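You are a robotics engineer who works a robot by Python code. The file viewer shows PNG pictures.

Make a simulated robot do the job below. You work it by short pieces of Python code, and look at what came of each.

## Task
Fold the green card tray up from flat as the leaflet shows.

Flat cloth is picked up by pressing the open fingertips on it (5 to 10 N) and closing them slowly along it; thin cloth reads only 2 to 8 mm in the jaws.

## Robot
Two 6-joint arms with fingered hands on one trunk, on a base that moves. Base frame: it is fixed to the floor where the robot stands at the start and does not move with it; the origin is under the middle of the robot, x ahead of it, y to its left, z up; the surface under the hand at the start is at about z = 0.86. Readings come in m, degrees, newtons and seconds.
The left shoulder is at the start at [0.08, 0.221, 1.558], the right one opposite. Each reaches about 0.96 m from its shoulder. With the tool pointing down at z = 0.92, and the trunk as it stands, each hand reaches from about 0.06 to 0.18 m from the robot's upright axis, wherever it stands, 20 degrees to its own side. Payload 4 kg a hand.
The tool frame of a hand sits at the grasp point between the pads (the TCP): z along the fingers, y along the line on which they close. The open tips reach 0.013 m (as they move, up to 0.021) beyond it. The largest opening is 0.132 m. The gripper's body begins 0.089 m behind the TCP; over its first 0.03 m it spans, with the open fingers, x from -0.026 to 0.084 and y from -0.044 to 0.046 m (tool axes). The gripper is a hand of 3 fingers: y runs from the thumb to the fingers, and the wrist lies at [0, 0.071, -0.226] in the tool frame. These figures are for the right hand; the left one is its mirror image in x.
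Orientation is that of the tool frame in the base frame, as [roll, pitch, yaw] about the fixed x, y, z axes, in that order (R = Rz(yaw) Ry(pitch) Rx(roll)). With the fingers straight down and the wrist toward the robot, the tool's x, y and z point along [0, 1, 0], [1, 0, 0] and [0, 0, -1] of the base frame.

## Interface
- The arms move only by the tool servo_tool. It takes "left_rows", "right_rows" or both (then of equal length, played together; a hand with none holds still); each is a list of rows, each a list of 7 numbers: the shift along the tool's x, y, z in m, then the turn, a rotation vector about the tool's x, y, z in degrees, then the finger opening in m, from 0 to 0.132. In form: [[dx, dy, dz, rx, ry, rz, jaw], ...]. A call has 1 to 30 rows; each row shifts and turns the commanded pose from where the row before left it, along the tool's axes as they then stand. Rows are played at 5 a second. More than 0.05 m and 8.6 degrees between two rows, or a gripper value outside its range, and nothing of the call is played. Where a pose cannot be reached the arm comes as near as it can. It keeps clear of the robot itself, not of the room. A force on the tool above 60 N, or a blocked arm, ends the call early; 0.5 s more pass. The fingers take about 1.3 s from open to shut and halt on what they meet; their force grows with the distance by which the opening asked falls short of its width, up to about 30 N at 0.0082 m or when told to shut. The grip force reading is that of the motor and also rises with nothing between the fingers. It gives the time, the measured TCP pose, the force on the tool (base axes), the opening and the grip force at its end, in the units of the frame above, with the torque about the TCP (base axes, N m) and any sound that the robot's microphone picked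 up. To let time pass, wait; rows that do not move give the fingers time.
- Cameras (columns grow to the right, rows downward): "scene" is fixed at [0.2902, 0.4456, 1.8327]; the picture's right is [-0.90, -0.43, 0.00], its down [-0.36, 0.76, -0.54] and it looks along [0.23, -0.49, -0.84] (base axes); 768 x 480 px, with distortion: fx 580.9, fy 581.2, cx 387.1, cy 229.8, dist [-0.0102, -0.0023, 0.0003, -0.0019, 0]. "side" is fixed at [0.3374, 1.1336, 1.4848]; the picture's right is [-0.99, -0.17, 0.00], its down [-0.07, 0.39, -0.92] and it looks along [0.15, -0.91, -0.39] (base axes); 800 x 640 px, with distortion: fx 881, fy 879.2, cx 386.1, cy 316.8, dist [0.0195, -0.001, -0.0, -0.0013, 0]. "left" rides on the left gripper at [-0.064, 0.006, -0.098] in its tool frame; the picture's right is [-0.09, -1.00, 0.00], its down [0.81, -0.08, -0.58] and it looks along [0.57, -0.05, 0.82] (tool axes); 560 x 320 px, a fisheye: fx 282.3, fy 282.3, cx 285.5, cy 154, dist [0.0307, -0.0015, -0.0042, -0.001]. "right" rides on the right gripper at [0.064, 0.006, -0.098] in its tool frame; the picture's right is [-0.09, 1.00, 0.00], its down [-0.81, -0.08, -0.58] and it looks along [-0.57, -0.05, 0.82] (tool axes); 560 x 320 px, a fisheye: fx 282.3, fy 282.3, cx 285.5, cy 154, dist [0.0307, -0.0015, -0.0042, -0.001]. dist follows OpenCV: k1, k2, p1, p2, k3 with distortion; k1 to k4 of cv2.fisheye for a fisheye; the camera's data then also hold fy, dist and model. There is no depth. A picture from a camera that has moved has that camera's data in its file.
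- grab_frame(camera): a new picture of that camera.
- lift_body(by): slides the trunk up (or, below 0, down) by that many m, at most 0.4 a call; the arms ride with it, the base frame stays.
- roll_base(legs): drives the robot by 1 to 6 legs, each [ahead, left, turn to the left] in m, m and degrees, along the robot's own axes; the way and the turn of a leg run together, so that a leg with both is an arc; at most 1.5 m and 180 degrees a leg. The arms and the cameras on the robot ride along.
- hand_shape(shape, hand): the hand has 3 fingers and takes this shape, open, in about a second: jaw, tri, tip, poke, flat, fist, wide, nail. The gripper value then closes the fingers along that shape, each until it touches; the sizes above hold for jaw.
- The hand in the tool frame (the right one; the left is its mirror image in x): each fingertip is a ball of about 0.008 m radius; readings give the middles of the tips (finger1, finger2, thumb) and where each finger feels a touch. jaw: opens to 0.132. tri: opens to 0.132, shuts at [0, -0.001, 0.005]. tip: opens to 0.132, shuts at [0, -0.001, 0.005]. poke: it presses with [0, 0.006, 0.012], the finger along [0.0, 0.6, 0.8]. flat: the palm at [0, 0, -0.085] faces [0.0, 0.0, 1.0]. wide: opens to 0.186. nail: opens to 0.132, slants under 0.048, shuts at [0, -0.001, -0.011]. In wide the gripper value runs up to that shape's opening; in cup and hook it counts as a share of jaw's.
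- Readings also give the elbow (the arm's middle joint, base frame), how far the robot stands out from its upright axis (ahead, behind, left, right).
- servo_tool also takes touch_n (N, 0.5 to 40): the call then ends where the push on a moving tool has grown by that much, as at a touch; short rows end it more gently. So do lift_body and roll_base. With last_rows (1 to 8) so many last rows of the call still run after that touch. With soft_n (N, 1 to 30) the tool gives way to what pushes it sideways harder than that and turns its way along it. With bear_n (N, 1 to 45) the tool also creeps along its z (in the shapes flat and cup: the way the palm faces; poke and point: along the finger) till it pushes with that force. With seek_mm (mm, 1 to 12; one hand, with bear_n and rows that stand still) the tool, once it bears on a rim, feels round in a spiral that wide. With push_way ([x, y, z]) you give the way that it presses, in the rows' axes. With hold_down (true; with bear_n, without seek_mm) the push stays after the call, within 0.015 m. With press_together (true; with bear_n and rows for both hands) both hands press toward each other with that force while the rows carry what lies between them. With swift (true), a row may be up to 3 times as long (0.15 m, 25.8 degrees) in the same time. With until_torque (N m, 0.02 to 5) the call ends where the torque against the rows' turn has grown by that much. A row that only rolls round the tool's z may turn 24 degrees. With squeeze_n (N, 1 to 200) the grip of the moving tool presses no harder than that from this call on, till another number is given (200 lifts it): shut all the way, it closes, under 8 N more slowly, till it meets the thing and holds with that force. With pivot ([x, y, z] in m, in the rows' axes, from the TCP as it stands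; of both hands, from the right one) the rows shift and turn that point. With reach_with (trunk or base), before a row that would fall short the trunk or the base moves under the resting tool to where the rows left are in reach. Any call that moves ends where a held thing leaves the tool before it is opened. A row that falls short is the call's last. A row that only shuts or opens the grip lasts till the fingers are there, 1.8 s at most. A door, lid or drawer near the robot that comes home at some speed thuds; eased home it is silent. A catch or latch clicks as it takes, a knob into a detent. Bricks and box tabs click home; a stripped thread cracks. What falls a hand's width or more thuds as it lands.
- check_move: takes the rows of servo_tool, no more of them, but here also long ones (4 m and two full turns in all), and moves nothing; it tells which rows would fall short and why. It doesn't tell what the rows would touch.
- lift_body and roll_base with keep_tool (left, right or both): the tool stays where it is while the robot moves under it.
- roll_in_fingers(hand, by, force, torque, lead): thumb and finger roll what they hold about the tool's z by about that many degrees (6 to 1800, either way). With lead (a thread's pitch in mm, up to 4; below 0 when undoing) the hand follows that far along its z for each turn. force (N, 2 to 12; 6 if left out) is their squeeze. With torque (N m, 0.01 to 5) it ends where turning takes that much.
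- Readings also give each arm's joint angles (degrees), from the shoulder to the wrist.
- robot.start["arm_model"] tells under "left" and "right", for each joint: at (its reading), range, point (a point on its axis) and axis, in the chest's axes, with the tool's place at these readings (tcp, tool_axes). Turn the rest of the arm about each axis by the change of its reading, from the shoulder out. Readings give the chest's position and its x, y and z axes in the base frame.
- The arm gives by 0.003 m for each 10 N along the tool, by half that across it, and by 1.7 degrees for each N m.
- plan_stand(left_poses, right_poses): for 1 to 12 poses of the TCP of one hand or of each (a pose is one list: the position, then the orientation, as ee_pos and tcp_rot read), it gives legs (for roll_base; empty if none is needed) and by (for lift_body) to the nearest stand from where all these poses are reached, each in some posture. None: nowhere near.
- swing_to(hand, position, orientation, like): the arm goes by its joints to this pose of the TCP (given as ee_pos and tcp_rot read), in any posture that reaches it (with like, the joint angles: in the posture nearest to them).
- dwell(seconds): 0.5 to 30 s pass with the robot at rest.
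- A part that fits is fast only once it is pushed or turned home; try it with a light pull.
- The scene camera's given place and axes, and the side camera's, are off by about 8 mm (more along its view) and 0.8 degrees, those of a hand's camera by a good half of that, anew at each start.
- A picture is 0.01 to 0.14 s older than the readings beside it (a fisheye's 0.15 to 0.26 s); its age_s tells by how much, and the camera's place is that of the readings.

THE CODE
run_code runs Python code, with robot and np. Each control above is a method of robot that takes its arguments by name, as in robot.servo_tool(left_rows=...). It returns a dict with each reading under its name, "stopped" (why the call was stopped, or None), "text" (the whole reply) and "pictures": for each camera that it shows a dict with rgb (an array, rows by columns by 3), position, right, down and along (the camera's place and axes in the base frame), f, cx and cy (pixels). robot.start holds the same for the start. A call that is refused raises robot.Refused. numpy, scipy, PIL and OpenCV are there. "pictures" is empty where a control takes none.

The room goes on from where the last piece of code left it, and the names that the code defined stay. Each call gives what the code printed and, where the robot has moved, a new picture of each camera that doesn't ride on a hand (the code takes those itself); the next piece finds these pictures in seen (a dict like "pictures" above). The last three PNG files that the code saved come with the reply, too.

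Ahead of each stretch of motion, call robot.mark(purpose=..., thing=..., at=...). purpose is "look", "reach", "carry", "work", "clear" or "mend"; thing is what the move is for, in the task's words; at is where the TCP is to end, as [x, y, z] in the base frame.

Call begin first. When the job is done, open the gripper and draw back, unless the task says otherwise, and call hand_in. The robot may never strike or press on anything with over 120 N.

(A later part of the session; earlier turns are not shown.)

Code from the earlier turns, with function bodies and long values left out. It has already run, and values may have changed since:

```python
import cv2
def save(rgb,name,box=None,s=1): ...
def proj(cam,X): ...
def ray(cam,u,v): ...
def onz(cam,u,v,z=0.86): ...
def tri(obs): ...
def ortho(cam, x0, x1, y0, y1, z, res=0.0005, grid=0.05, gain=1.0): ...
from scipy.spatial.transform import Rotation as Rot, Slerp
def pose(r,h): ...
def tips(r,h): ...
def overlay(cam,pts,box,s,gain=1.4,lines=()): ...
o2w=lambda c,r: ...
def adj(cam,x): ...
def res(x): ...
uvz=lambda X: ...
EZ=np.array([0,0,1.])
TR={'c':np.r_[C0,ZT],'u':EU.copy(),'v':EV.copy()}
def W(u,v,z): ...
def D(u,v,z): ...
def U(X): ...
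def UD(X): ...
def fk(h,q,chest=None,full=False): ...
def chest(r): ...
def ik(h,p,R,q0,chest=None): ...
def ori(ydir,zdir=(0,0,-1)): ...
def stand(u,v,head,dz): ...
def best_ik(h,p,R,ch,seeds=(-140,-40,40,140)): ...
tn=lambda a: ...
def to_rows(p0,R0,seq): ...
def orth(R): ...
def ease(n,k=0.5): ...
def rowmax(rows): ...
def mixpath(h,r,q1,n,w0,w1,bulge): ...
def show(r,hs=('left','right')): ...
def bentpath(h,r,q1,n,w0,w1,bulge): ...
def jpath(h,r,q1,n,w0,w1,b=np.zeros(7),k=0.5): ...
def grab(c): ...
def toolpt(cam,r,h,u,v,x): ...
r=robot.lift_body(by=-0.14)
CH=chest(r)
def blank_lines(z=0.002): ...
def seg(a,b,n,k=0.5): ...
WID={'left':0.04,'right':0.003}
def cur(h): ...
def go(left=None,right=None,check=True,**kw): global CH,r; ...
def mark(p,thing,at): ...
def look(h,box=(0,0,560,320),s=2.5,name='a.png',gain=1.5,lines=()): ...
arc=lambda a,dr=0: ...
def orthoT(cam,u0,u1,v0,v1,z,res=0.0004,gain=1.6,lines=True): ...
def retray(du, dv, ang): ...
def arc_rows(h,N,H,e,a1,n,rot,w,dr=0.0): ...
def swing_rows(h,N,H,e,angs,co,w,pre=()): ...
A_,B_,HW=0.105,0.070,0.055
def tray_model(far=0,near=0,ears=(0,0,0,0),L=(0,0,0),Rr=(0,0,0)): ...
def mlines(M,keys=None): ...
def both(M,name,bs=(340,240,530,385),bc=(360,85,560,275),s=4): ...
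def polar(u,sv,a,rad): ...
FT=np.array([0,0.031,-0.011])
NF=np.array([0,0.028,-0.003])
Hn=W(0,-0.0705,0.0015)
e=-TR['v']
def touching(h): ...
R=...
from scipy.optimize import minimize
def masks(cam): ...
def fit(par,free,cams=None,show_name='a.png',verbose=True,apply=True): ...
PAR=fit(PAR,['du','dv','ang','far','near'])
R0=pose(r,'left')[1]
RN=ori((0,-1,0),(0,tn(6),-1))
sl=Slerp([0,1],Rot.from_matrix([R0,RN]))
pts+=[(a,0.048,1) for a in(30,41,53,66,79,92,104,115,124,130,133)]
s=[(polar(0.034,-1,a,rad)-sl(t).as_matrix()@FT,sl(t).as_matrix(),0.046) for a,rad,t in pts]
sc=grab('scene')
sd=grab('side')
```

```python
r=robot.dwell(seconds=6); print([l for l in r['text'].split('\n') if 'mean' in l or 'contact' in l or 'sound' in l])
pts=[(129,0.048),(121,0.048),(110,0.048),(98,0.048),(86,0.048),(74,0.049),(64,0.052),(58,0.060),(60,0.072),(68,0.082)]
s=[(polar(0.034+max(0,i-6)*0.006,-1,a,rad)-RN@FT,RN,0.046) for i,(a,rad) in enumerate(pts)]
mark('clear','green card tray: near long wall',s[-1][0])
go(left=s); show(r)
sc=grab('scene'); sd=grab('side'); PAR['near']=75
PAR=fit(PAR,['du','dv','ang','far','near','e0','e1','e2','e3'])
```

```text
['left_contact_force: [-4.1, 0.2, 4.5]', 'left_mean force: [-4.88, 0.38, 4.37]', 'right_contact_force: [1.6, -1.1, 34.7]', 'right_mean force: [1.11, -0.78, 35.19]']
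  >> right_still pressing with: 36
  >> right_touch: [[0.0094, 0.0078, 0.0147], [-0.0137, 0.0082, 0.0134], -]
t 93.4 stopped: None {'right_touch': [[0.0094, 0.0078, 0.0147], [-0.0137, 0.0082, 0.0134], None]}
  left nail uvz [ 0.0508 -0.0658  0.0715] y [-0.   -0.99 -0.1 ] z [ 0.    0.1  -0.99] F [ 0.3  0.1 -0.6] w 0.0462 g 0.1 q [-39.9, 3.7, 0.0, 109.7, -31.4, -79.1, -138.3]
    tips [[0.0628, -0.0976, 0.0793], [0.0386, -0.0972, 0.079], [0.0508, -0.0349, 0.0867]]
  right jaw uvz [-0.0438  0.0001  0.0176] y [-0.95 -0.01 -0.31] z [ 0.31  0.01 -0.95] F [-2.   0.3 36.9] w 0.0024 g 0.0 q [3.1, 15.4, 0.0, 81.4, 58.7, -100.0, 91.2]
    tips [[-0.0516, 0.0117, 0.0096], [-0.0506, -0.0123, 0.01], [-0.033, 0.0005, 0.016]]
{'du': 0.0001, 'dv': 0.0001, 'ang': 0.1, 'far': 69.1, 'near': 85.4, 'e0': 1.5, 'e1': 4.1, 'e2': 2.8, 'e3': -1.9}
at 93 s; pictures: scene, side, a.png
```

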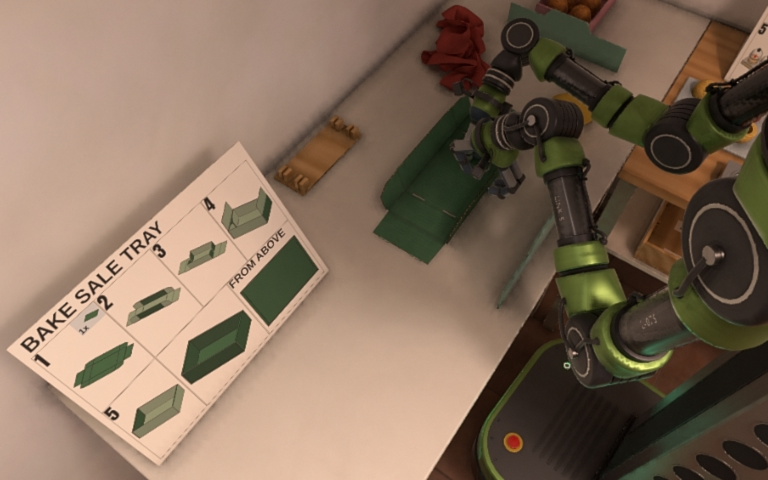

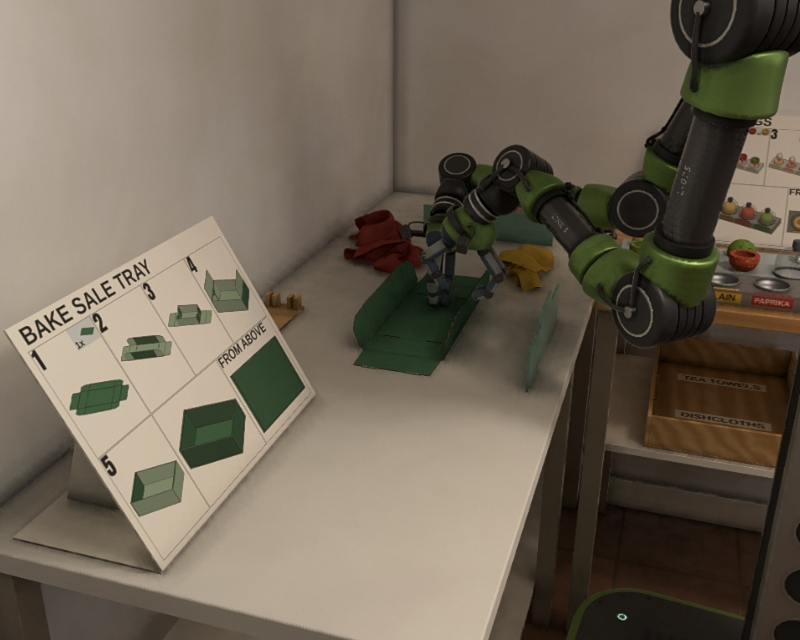

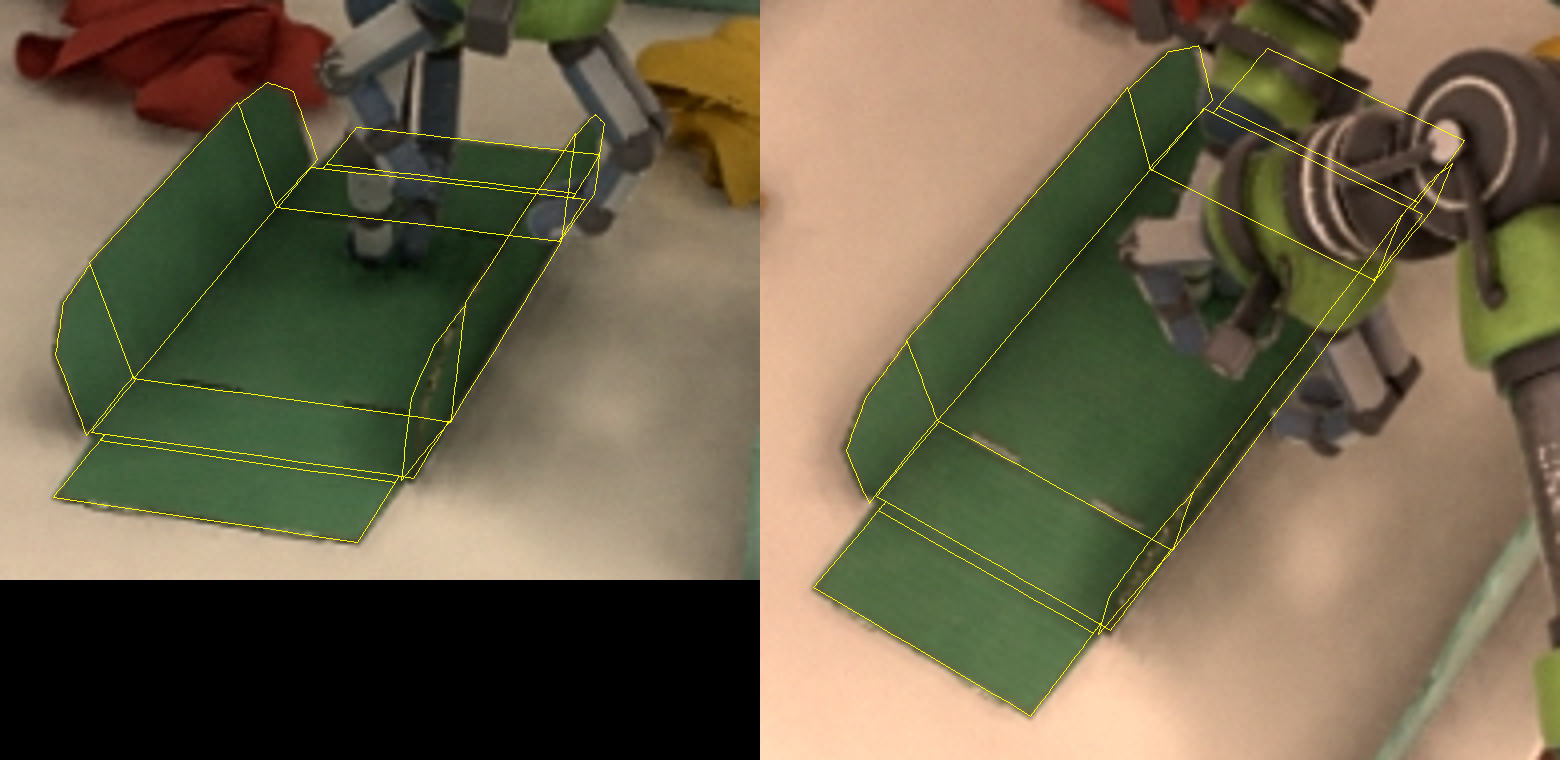

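```python
TH46=np.array([0,-0.0317,-0.0122]); R0=pose(r,'left')[1]; R1=ori((0,-1,0),(0,0,-1)); sl=Slerp([0,1],Rot.from_matrix([R0,R1]))
u0=0.045
pts=[(W(0.05,-0.02,0.087),0.15),(W(0.048,0.012,0.086),0.4),(W(0.047,0.048,0.083),0.7),(W(0.046,0.082,0.076),0.9),(polar(u0,1,62,0.071),1),(polar(u0,1,51,0.066),1),(polar(u0,1,49,0.056),1),(polar(u0,1,56,0.049),1)]
pts+=[(polar(u0,1,a,0.048),1) for a in(68,81,94,106,117,125,130,132.5)]
s=[(c-sl(t).as_matrix()@TH46,sl(t).as_matrix(),0.046) for c,t in pts]
mark('work','green card tray: crease the far long wall',s[-1][0])
go(left=s); show(r,['left'])
sc=grab('scene'); sd=grab('side'); both(tray_model(145,85),'b.png')
r=robot.dwell(seconds=7); print([l for l in r['text'].split('\n') if 'mean' in l or 'sound' in l])
pts=[(129,0.048),(121,0.048),(110,0.048),(98,0.048),(86,0.048),(75,0.049),(66,0.053),(62,0.062),(64,0.074)]
s=[(polar(u0+max(0,i-6)*0.006,1,a,rad)-R1@TH46,R1,0.046) for i,(a,rad) in enumerate(pts)]
mark('clear','green card tray: far long wall',s[-1][0])
go(left=s); show(r)
sc=grab('scene'); sd=grab('side'); PAR.update(far=84,near=84,e0=0,e1=0,e2=0,e3=0)
PAR=fit(PAR,['du','dv','ang','far','near'])
```

```text
>> left_touch: [-, -, [-0.0006, -0.0312, -0.0036]]
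  >> right_still pressing with: 36
  >> right_touch: [[0.0098, 0.0075, 0.014], [-0.0134, 0.0074, 0.0139], -]
t 97.2 stopped: None {'left_touch': [None, None, [-0.0006, -0.0312, -0.0036]], 'right_touch': [[0.0098, 0.0075, 0.014], [-0.0134, 0.0074, 0.0139], None]}
  left nail uvz [0.0469 0.0065 0.0242] y [-0. -1. -0.] z [ 0.  0. -1.] F [-0.2  4.3  1.8] w 0.0474 g 0.1 q [-32.1, 13.7, 0.0, 90.5, -24.5, -72.0, -141.6]
    tips [[0.0589, -0.0244, 0.0353], [0.0347, -0.024, 0.0348], [0.0468, 0.0399, 0.0367]]
['left_mean force: [4.14, -0.17, 2.17]', 'right_mean force: [-1.83, -0.94, 36.65]']
  >> right_still pressing with: 36
  >> right_touch: [[0.0097, 0.0083, 0.014], [-0.0143, 0.0077, 0.0148], -]
t 107.1 stopped: None {'right_touch': [[0.0097, 0.0083, 0.014], [-0.0143, 0.0077, 0.0148], None]}
  left nail uvz [0.0573 0.069  0.0566] y [ 0.01 -1.    0.  ] z [-0. -0. -1.] F [ 1.6 -0.   0. ] w 0.0454 g 0.0 q [-26.5, 21.4, 0.0, 84.6, -20.6, -71.7, -148.0]
    tips [[0.0696, 0.0383, 0.0677], [0.0454, 0.0385, 0.0673], [0.0573, 0.1008, 0.0676]]
  right jaw uvz [-0.0439  0.0002  0.0174] y [-0.95 -0.01 -0.31] z [ 0.31  0.01 -0.95] F [-1.2 -1.1 36. ] w 0.0028 g 0.0 q [3.1, 15.4, 0.0, 81.4, 58.7, -100.1, 91.3]
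    tips [[-0.0509, 0.0116, 0.0104], [-0.0508, -0.0122, 0.0099], [-0.0332, 0.0005, 0.0158]]
{'du': -0.0001, 'dv': -0.0001, 'ang': -0.0, 'far': 83.3, 'near': 83.9}
at 107 s; pictures: scene, side, b.png, a.png
```

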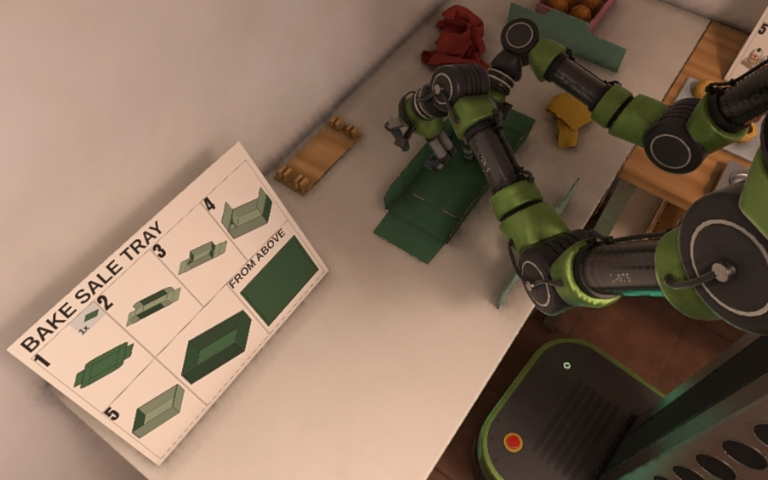

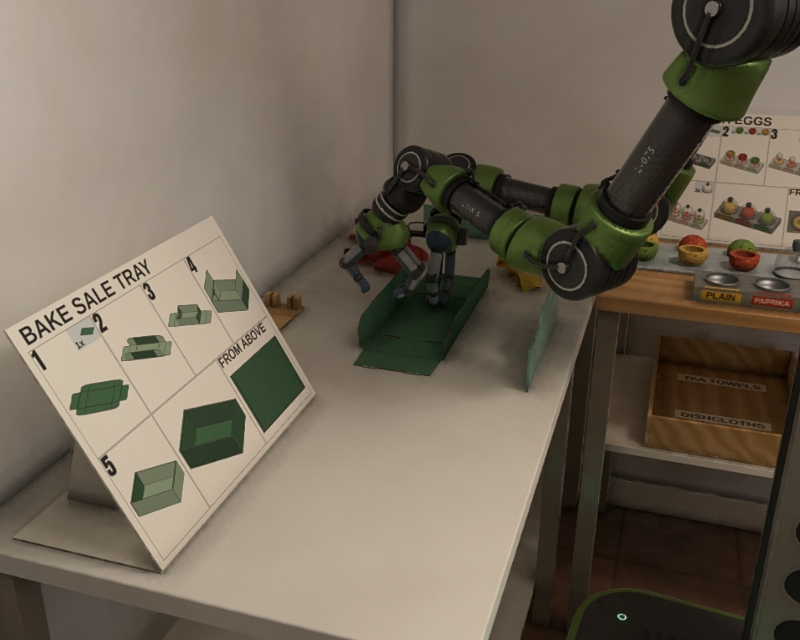

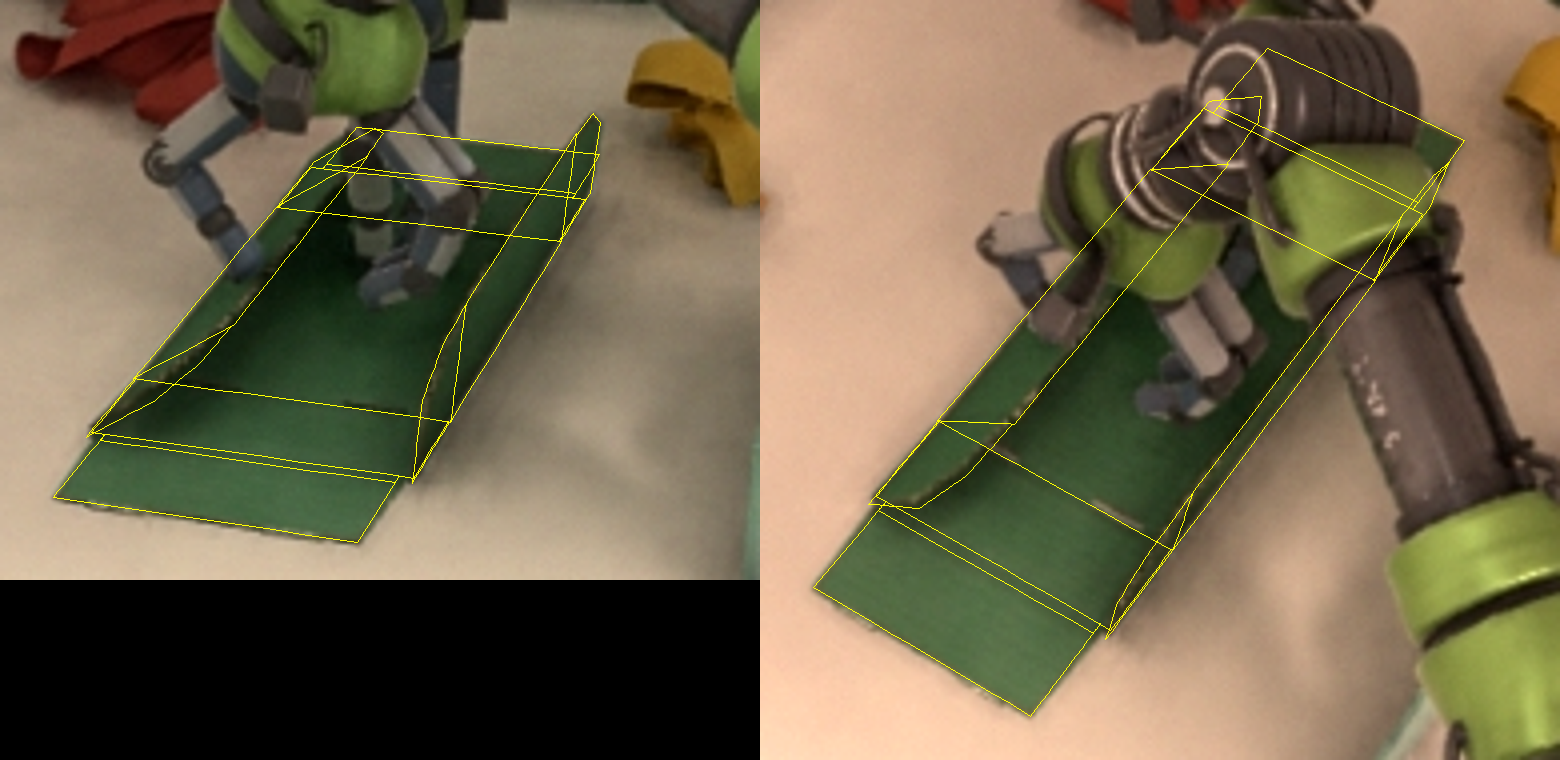

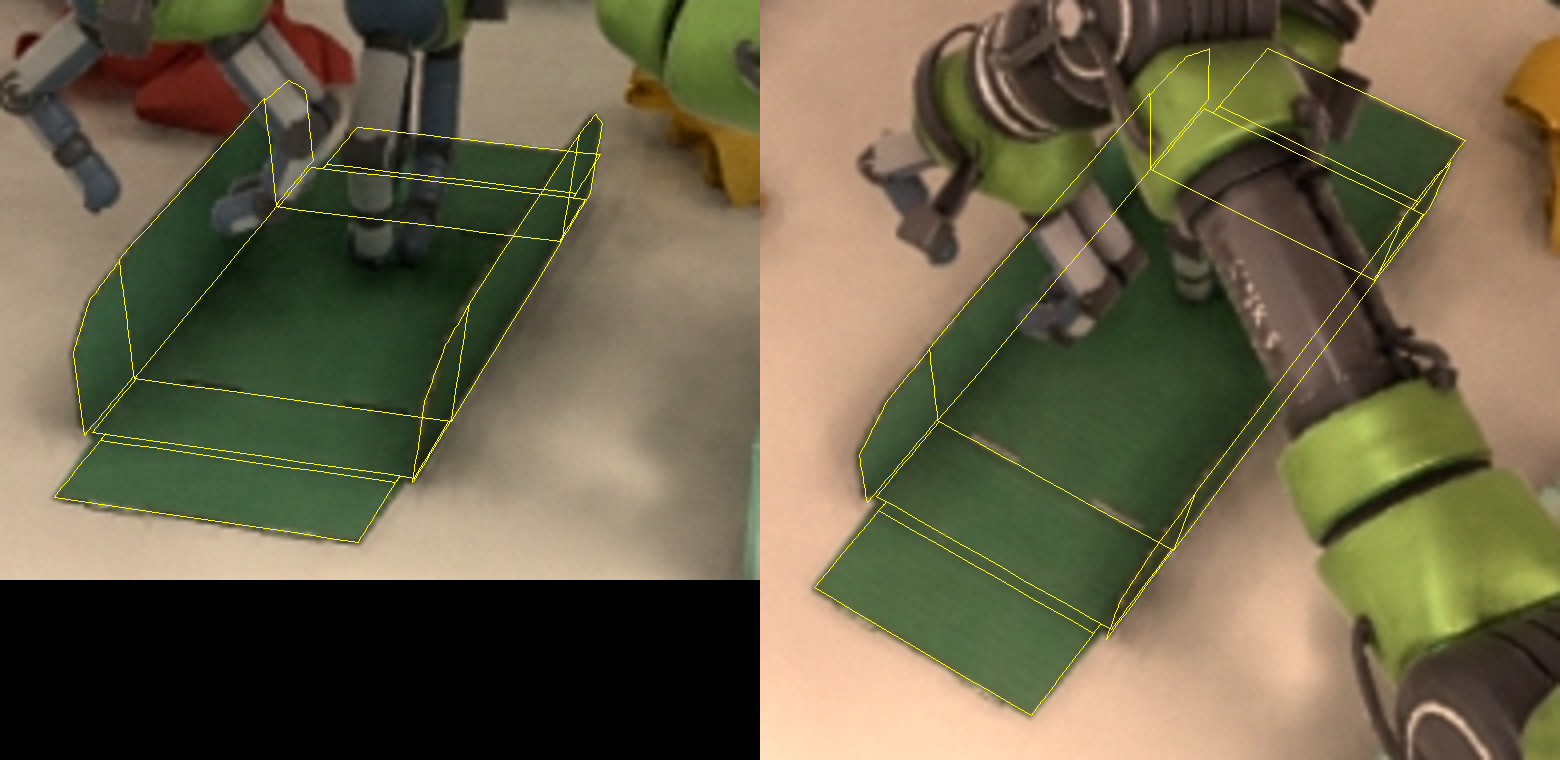

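```python
def ear_pose(su,ub,vb,h,lean=30,extra=0.0):
    """thumb and inner finger balls at (su*ub, +-vb), mean height h"""
    w=2*vb-0.017; zt=0.005 if w<=0.132 else 0.005-0.018*((w-0.132)/0.054)**1.3
    R=ori((su*(0.012*np.cos(np.radians(lean))/(2*vb)+extra),-1,0),(-su*tn(lean),0,-1))
    return W(su*ub,0,h)-R@np.array([su*0.006,0,zt]),R,w
def ear_ball(beta,rr=0.048,v0=0.0725):
    b=np.radians(beta); return A_+rr*np.cos(b)+0.0095*np.sin(b), v0-rr*np.sin(b)+0.0095*np.cos(b)
for su,h in((1,'left'),(-1,'right')):
    for ub,vb,hh in((0.155,0.1015,0.07),(0.153,0.1015,0.025),(*ear_ball(90),0.025),(*ear_ball(140),0.025)):
        p,R,w=ear_pose(su,ub,vb,hh); print(h,round(ub,3),round(vb,3),round(w,3),*best_ik(h,p,R,CH))
pe,Re,_=ear_pose(1,0.16,0.1015,0.095)
p0,R0=pose(r,'left'); s=seg((p0,R0,0.046),(pe,Re,0.132),8)
s=[(p+EZ*0.012*np.sin(np.pi*((i+1)/8)**0.6),R,w) for i,(p,R,w) in enumerate(s)]
mark('reach','green card tray: left ears',ear_pose(1,0.153,0.1015,0.025)[0])
go(left=s); r=robot.hand_shape(shape='wide',hand='left'); WID['left']=0.186; show(r); print(r['left_fingertips'])
gl=look('left',name='b.png',lines=mlines(tray_model(83.5,84)))
```

```text
left 0.155 0.102 0.186 [  -4.056    -0.3305    0.      107.4701   19.7383  -61.6585 -164.0868] 0.0
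left 0.153 0.102 0.186 [  -4.3542   -1.1468    0.      100.8099   21.1259  -54.5497 -166.8391] 0.0
left 0.114 0.024 0.032 [  -7.5036   -0.1148    0.      101.4987   24.0319  -54.0238 -172.    ] 0.002
left 0.074 0.034 0.052 [ -13.6812    1.581     0.       99.8564   16.3421  -52.4071 -161.3481] 0.0
right 0.155 0.102 0.186 [ 15.9576   9.5524   0.      95.474   39.4491 -74.6729 167.3326] 0.0
right 0.153 0.102 0.186 [ 15.7148   8.8068   0.      88.9048  40.8949 -68.9265 162.5592] 0.0
right 0.114 0.024 0.032 [ 13.0033   8.0542   0.      91.6647  44.328  -70.2831 158.312 ] 0.0
right 0.074 0.034 0.052 [  7.4489   6.1641   0.      94.3229  39.5995 -66.616  166.2079] 0.0
  >> right_still pressing with: 36
  >> right_touch: [[0.0094, 0.0084, 0.0135], [-0.0133, 0.0081, 0.0132], -]
t 110.2 stopped: None {'right_touch': [[0.0087, 0.0084, 0.0142], [-0.0146, 0.0078, 0.0146], None]}
  left wide uvz [0.1581 0.0006 0.0785] y [ 0.04 -1.   -0.02] z [-0.5  -0.   -0.87] F [ 0.1 -0.  -0.1] w 0.1859 g 0.0 q [-3.2, -0.1, 0.0, 111.6, 19.4, -66.2, -163.1]
    tips [[0.1782, -0.101, 0.0812], [0.1578, -0.1015, 0.0933], [0.1612, 0.1022, 0.0922]]
  right jaw uvz [-0.0437  0.0003  0.0175] y [-0.95 -0.01 -0.31] z [ 0.31  0.01 -0.95] F [-1.8 -0.8 35.8] w 0.0026 g 0.0 q [3.1, 15.4, 0.0, 81.4, 58.7, -100.1, 91.2]
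    tips [[-0.051, 0.0128, 0.0096], [-0.0518, -0.012, 0.0095], [-0.033, 0.0006, 0.0159]]
[[-0.0122, 0.1022, -0.0119], [0.0115, 0.1018, -0.0122], [0.0002, -0.1016, -0.0139]]
at 110 s; pictures: scene, side, b.png
```

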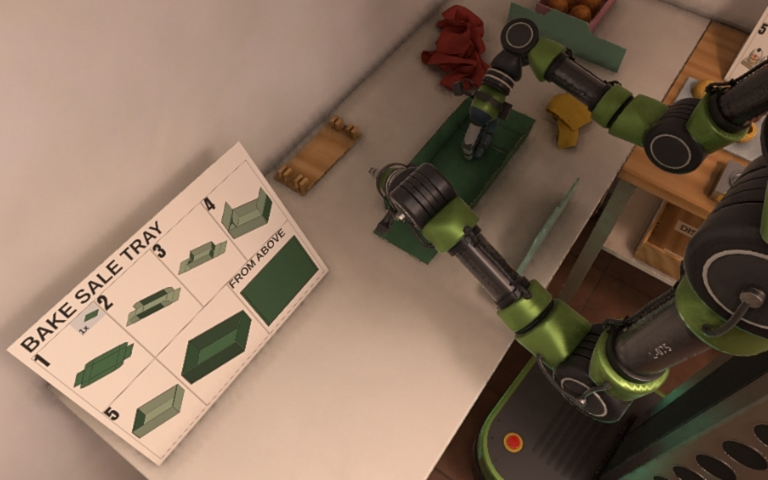

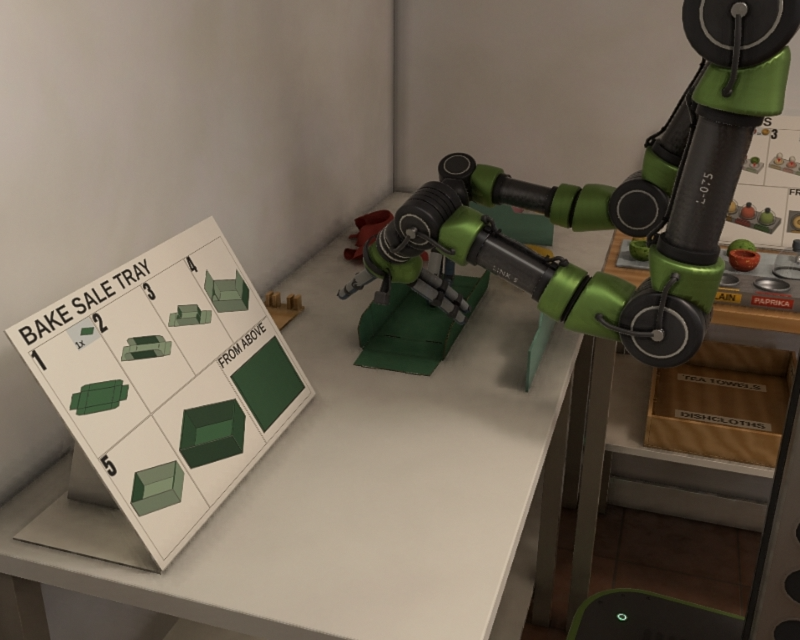

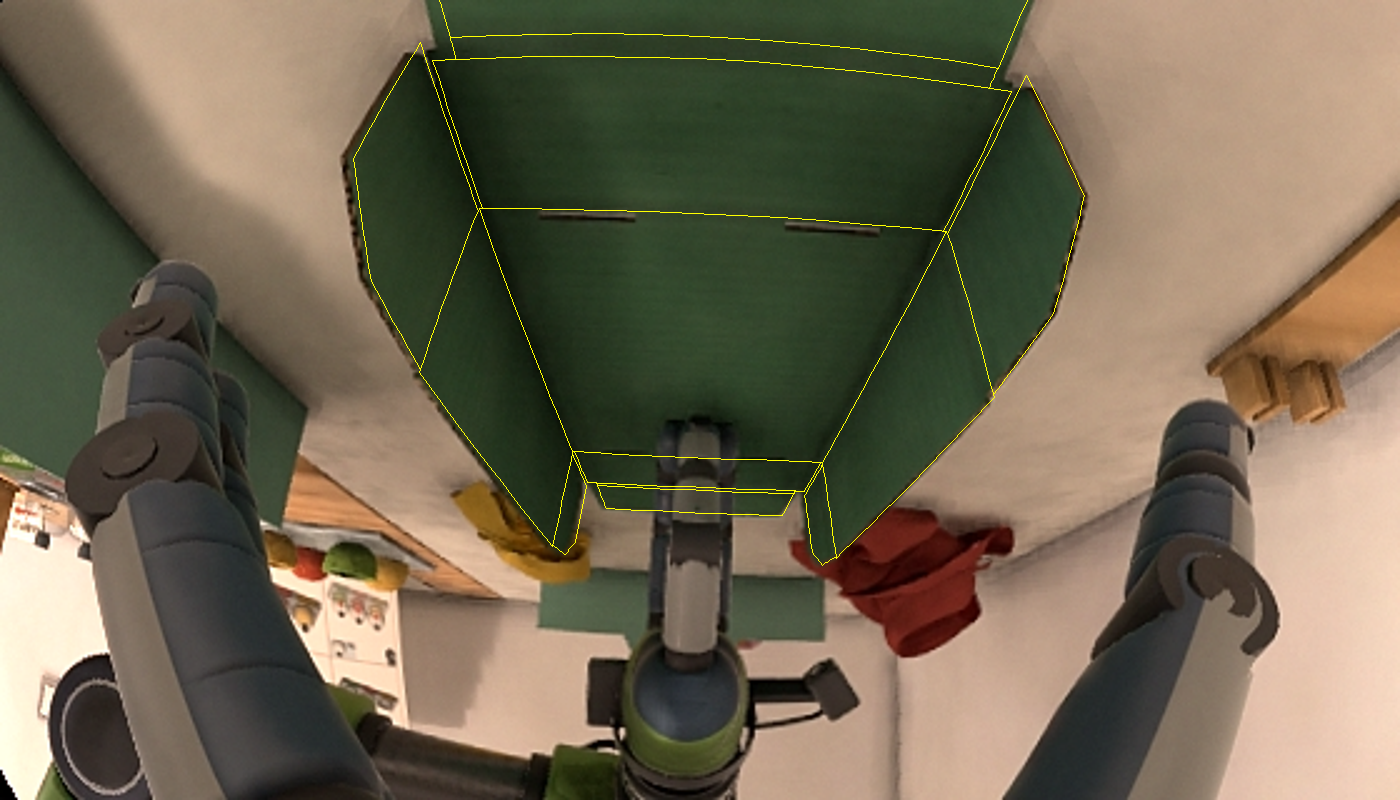

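```python
def ear_seq(su,betas,extra=lambda b:0):
    s=[]
    for b in betas:
        ub,vb=ear_ball(b); s.append(ear_pose(su,ub,vb,0.024,extra=extra(b)))
    return s
ex=lambda b:-0.09*np.exp(-((b-92)/35)**2)
s=[ear_pose(1,0.158,vb,h) for vb,h in((0.1015,0.082),(0.101,0.063),(0.099,0.044),(0.096,0.030),(0.090,0.025))]
s+=ear_seq(1,[0,9,18,27,37,48,60,73,87,101,114,125,133,138,138,138],ex)
mark('work','green card tray: fold the left ears in',s[-1][0])
go(left=s); show(r)
sc=grab('scene'); sd=grab('side'); M=tray_model(83.5,84,(138,138,0,0)); both(M,'a.png')
gl=look('left',name='b.png',lines=mlines(M,['floor','far','near','farL','nearL']),gain=1.8)
```

```text
>> left_mean force: [0.14, 0.69, 0.03]
  >> right_mean force: [-0.8, -1.59, 36.07]
  >> right_still pressing with: 36
  >> right_touch: [[0.0092, 0.0081, 0.015], [-0.0139, 0.0084, 0.0144], -]
t 115.0 stopped: None {'right_touch': [[0.0092, 0.0081, 0.015], [-0.0139, 0.0084, 0.0144], None]}
  left wide uvz [ 0.0834 -0.0006  0.0259] y [ 0.1  -0.99 -0.07] z [-0.5   0.01 -0.87] F [ 0.8  0.3 -0.5] w 0.029 g 9.3 q [-13.5, 0.7, 0.0, 101.1, 16.0, -52.5, -161.0]
    tips [[0.0948, -0.0115, 0.0195], [0.0746, -0.0158, 0.0311], [0.0843, 0.0078, 0.0305]]
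  right jaw uvz [-0.0437  0.0003  0.0175] y [-0.95 -0.   -0.31] z [ 0.31  0.01 -0.95] F [-1.4 -0.7 35.5] w 0.0026 g 0.1 q [3.1, 15.4, 0.0, 81.3, 58.7, -100.1, 91.2]
    tips [[-0.051, 0.0128, 0.0096], [-0.0518, -0.012, 0.0096], [-0.033, 0.0006, 0.0159]]
at 116 s; pictures: scene, side, a.png, b.png
```

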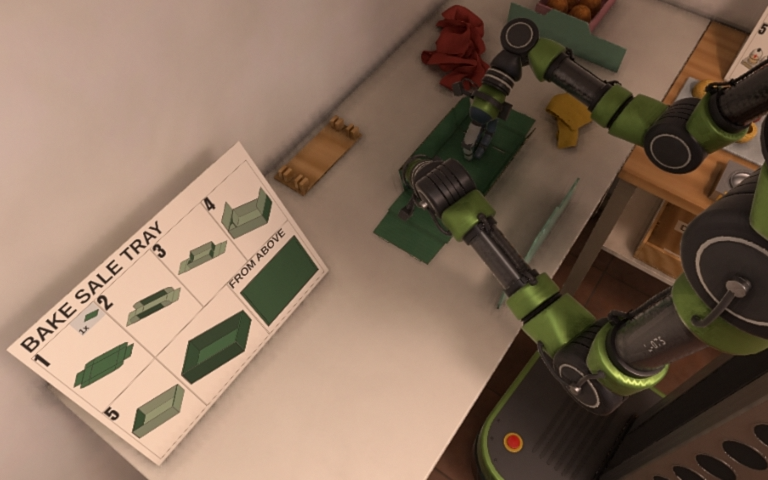

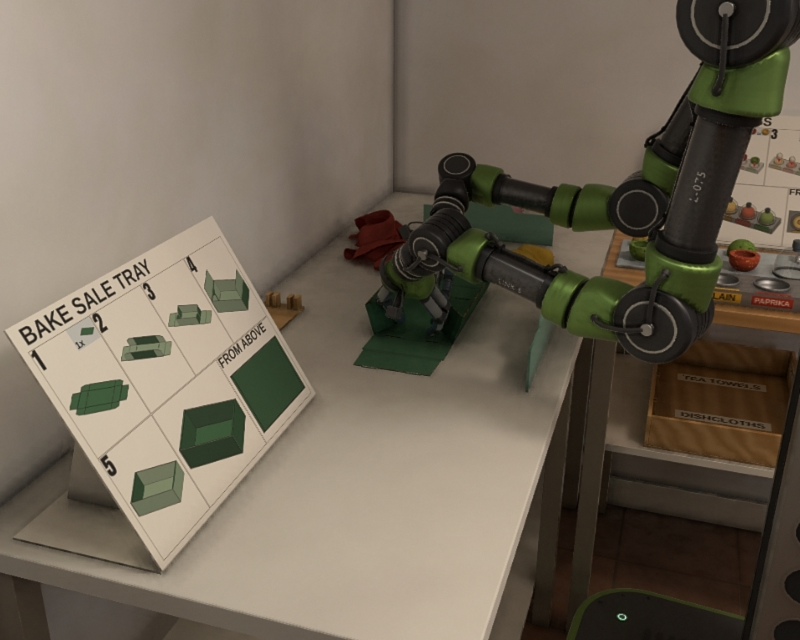

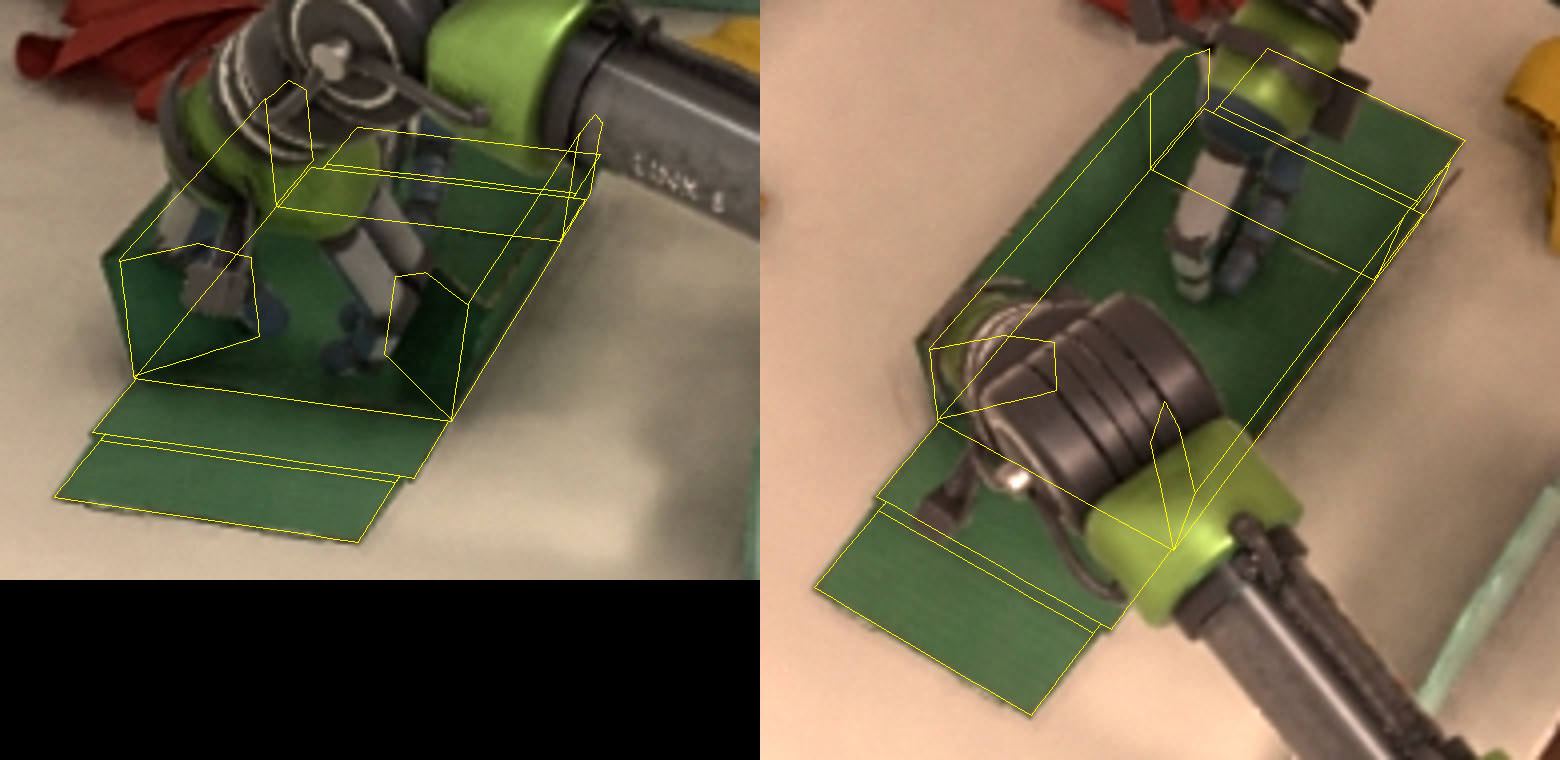

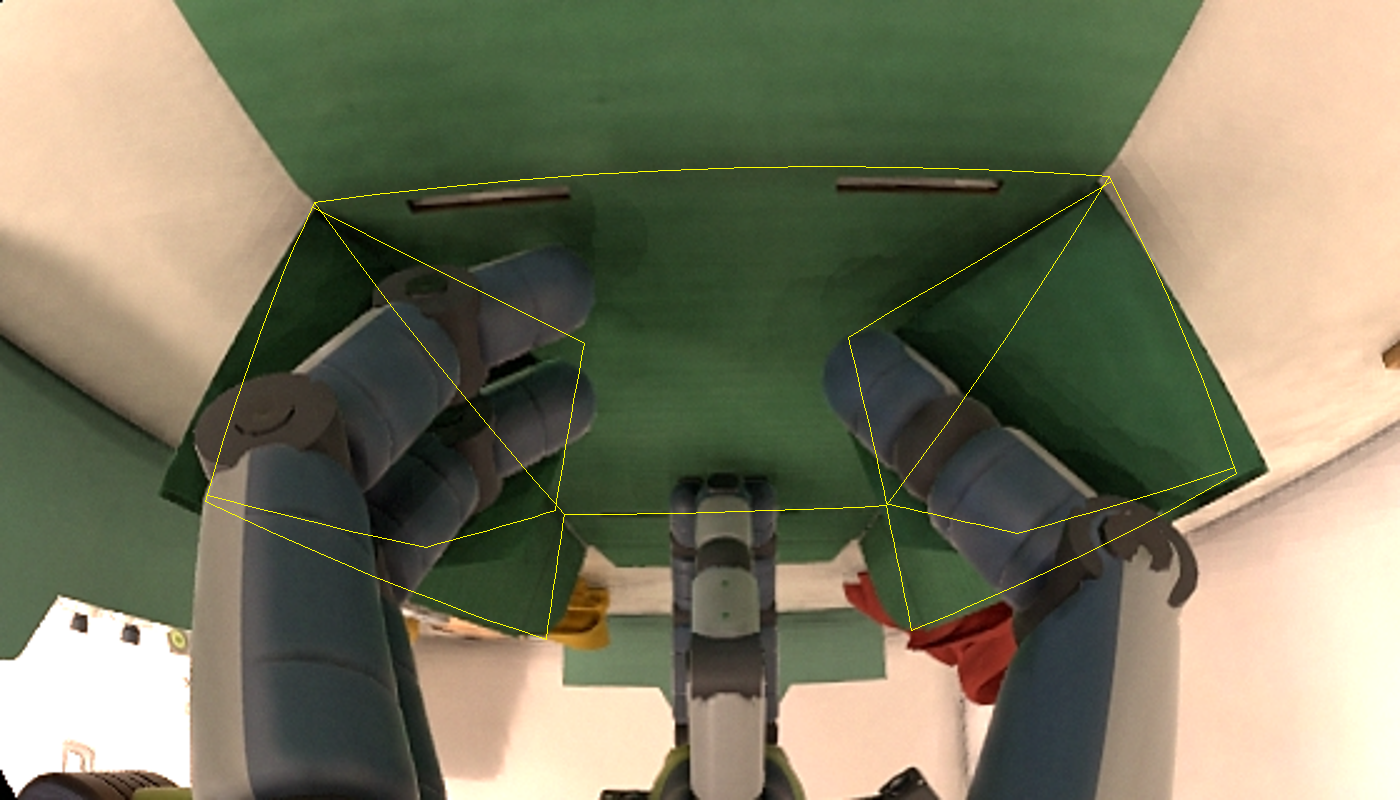

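```python
r=robot.dwell(seconds=5); show(r,['left']); print(r['left_fingertips'],r.get('left_mean force'))
gl=look('left',name='b.png',gain=1.8)
```

```text
t 120.7 stopped: None {'right_touch': [[0.0087, 0.0075, 0.0134], [-0.0143, 0.0087, 0.015], None]}
  left wide uvz [ 0.0834 -0.0006  0.026 ] y [ 0.1  -0.99 -0.07] z [-0.5   0.01 -0.87] F [-0.5 -0.7  0. ] w 0.0469 g 0.5 q [-13.5, 0.7, 0.0, 101.1, 16.0, -52.5, -161.0]
    tips [[0.0946, -0.0309, 0.0128], [0.0738, -0.0323, 0.0262], [0.0778, 0.0329, 0.0245]]
[[-0.0124, 0.0322, 0.0056], [0.0123, 0.0305, 0.0044], [-0.0001, -0.0337, 0.0043]] [0.08, 0.35, 0.2]
at 121 s; pictures: scene, side, b.png
```

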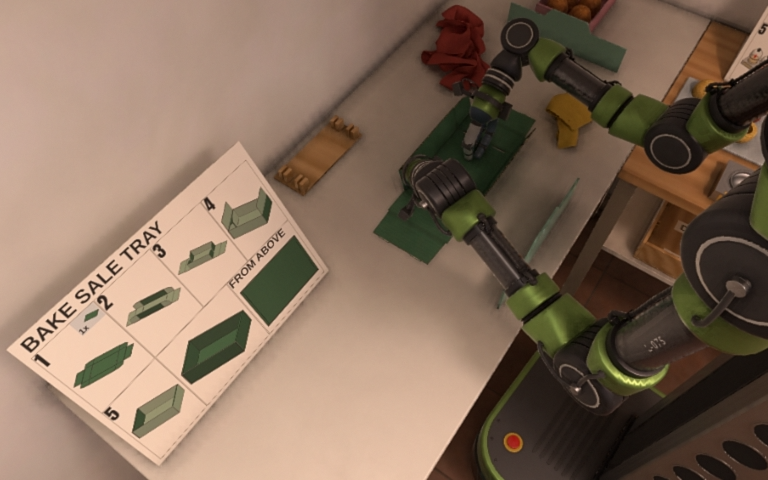

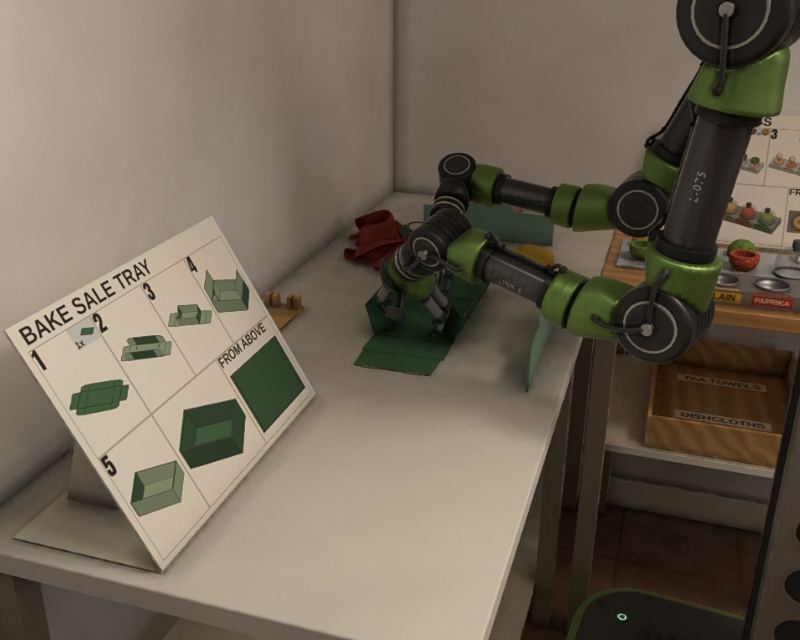

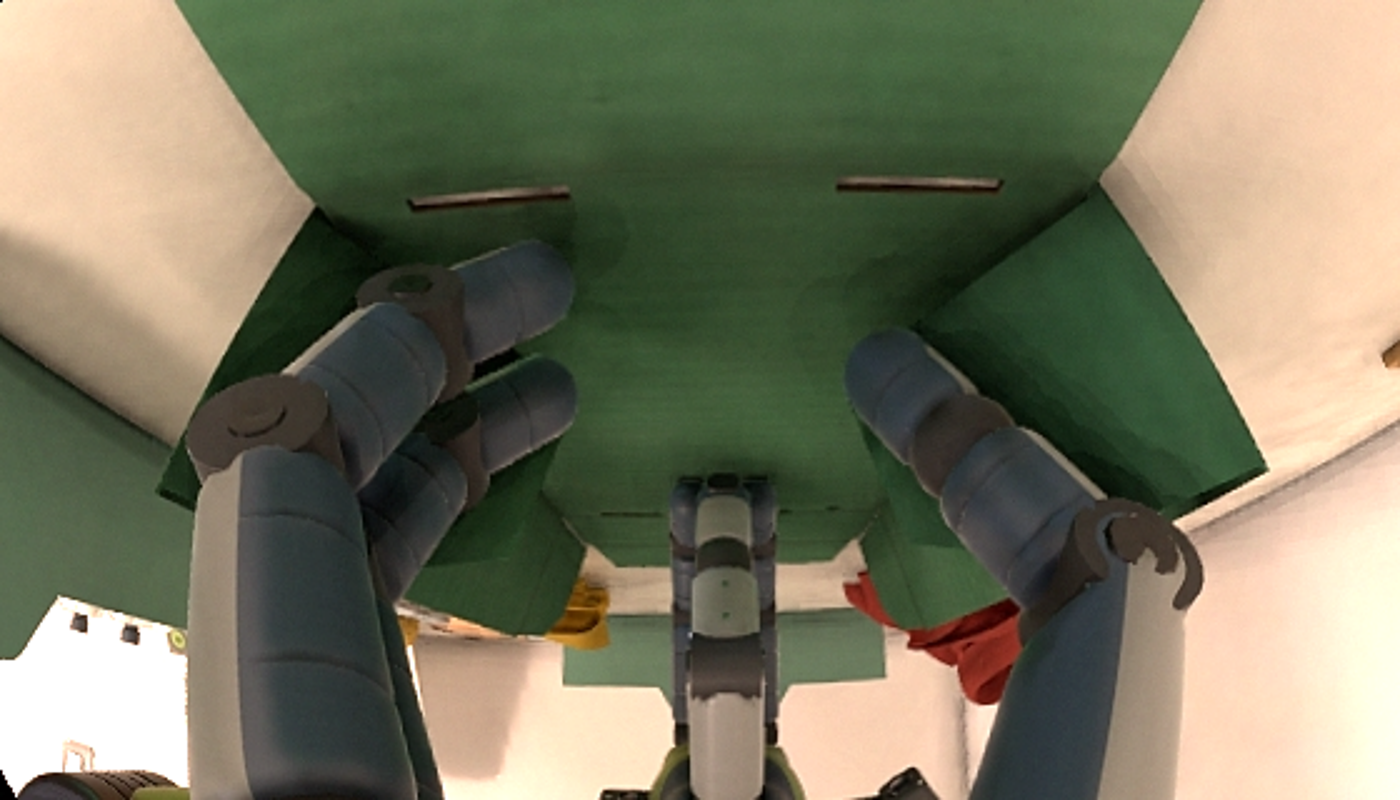

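```python
p,R=pose(r,'left'); w=WID['left']
RH=ori((0,-1,0),(-tn(12),0,-1)); sl=Slerp([0,1],Rot.from_matrix([R,RH]))
s=[(p+D(du,0,dz),sl(t).as_matrix(),w) for du,dz,t in((0.005,0,0),(0.015,0.001,0),(0.028,0.002,0),(0.041,0.005,0),(0.051,0.014,0.1),(0.054,0.030,0.3),(0.046,0.048,0.55),(0.030,0.060,0.8))]
mark('clear','green card tray: left ears',s[-1][0])
go(left=s); show(r)
sc=grab('scene'); sd=grab('side'); M=tray_model(83.5,84,(80,80,0,0)); both(M,'a.png')
gl=look('left',name='b.png',lines=mlines(M,['floor','far','near','farL','nearL']),gain=1.8)
```

```text
>> right_still pressing with: 36
  >> right_touch: [[0.0087, 0.0083, 0.0139], [-0.0144, 0.0084, 0.014], -]
t 122.8 stopped: None {'right_touch': [[0.0087, 0.0083, 0.0139], [-0.0144, 0.0084, 0.014], None]}
  left wide uvz [0.1121 0.0003 0.0874] y [ 0.02 -1.   -0.01] z [-0.27  0.   -0.96] F [ 0.1 -0.4  0.1] w 0.0483 g 0.1 q [-17.3, 5.3, 0.0, 110.6, -2.6, -73.2, -153.0]
    tips [[0.1225, -0.032, 0.0785], [0.101, -0.0325, 0.0856], [0.1099, 0.0343, 0.0846]]
  right jaw uvz [-0.0438  0.0003  0.0175] y [-0.95 -0.01 -0.31] z [ 0.31  0.01 -0.95] F [-1.8 -1.9 35.9] w 0.0024 g 0.1 q [3.1, 15.4, 0.0, 81.4, 58.7, -100.1, 91.2]
    tips [[-0.0509, 0.0123, 0.0096], [-0.0509, -0.0116, 0.0093], [-0.0331, 0.0006, 0.0159]]
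at 123 s; pictures: scene, side, a.png, b.png
```

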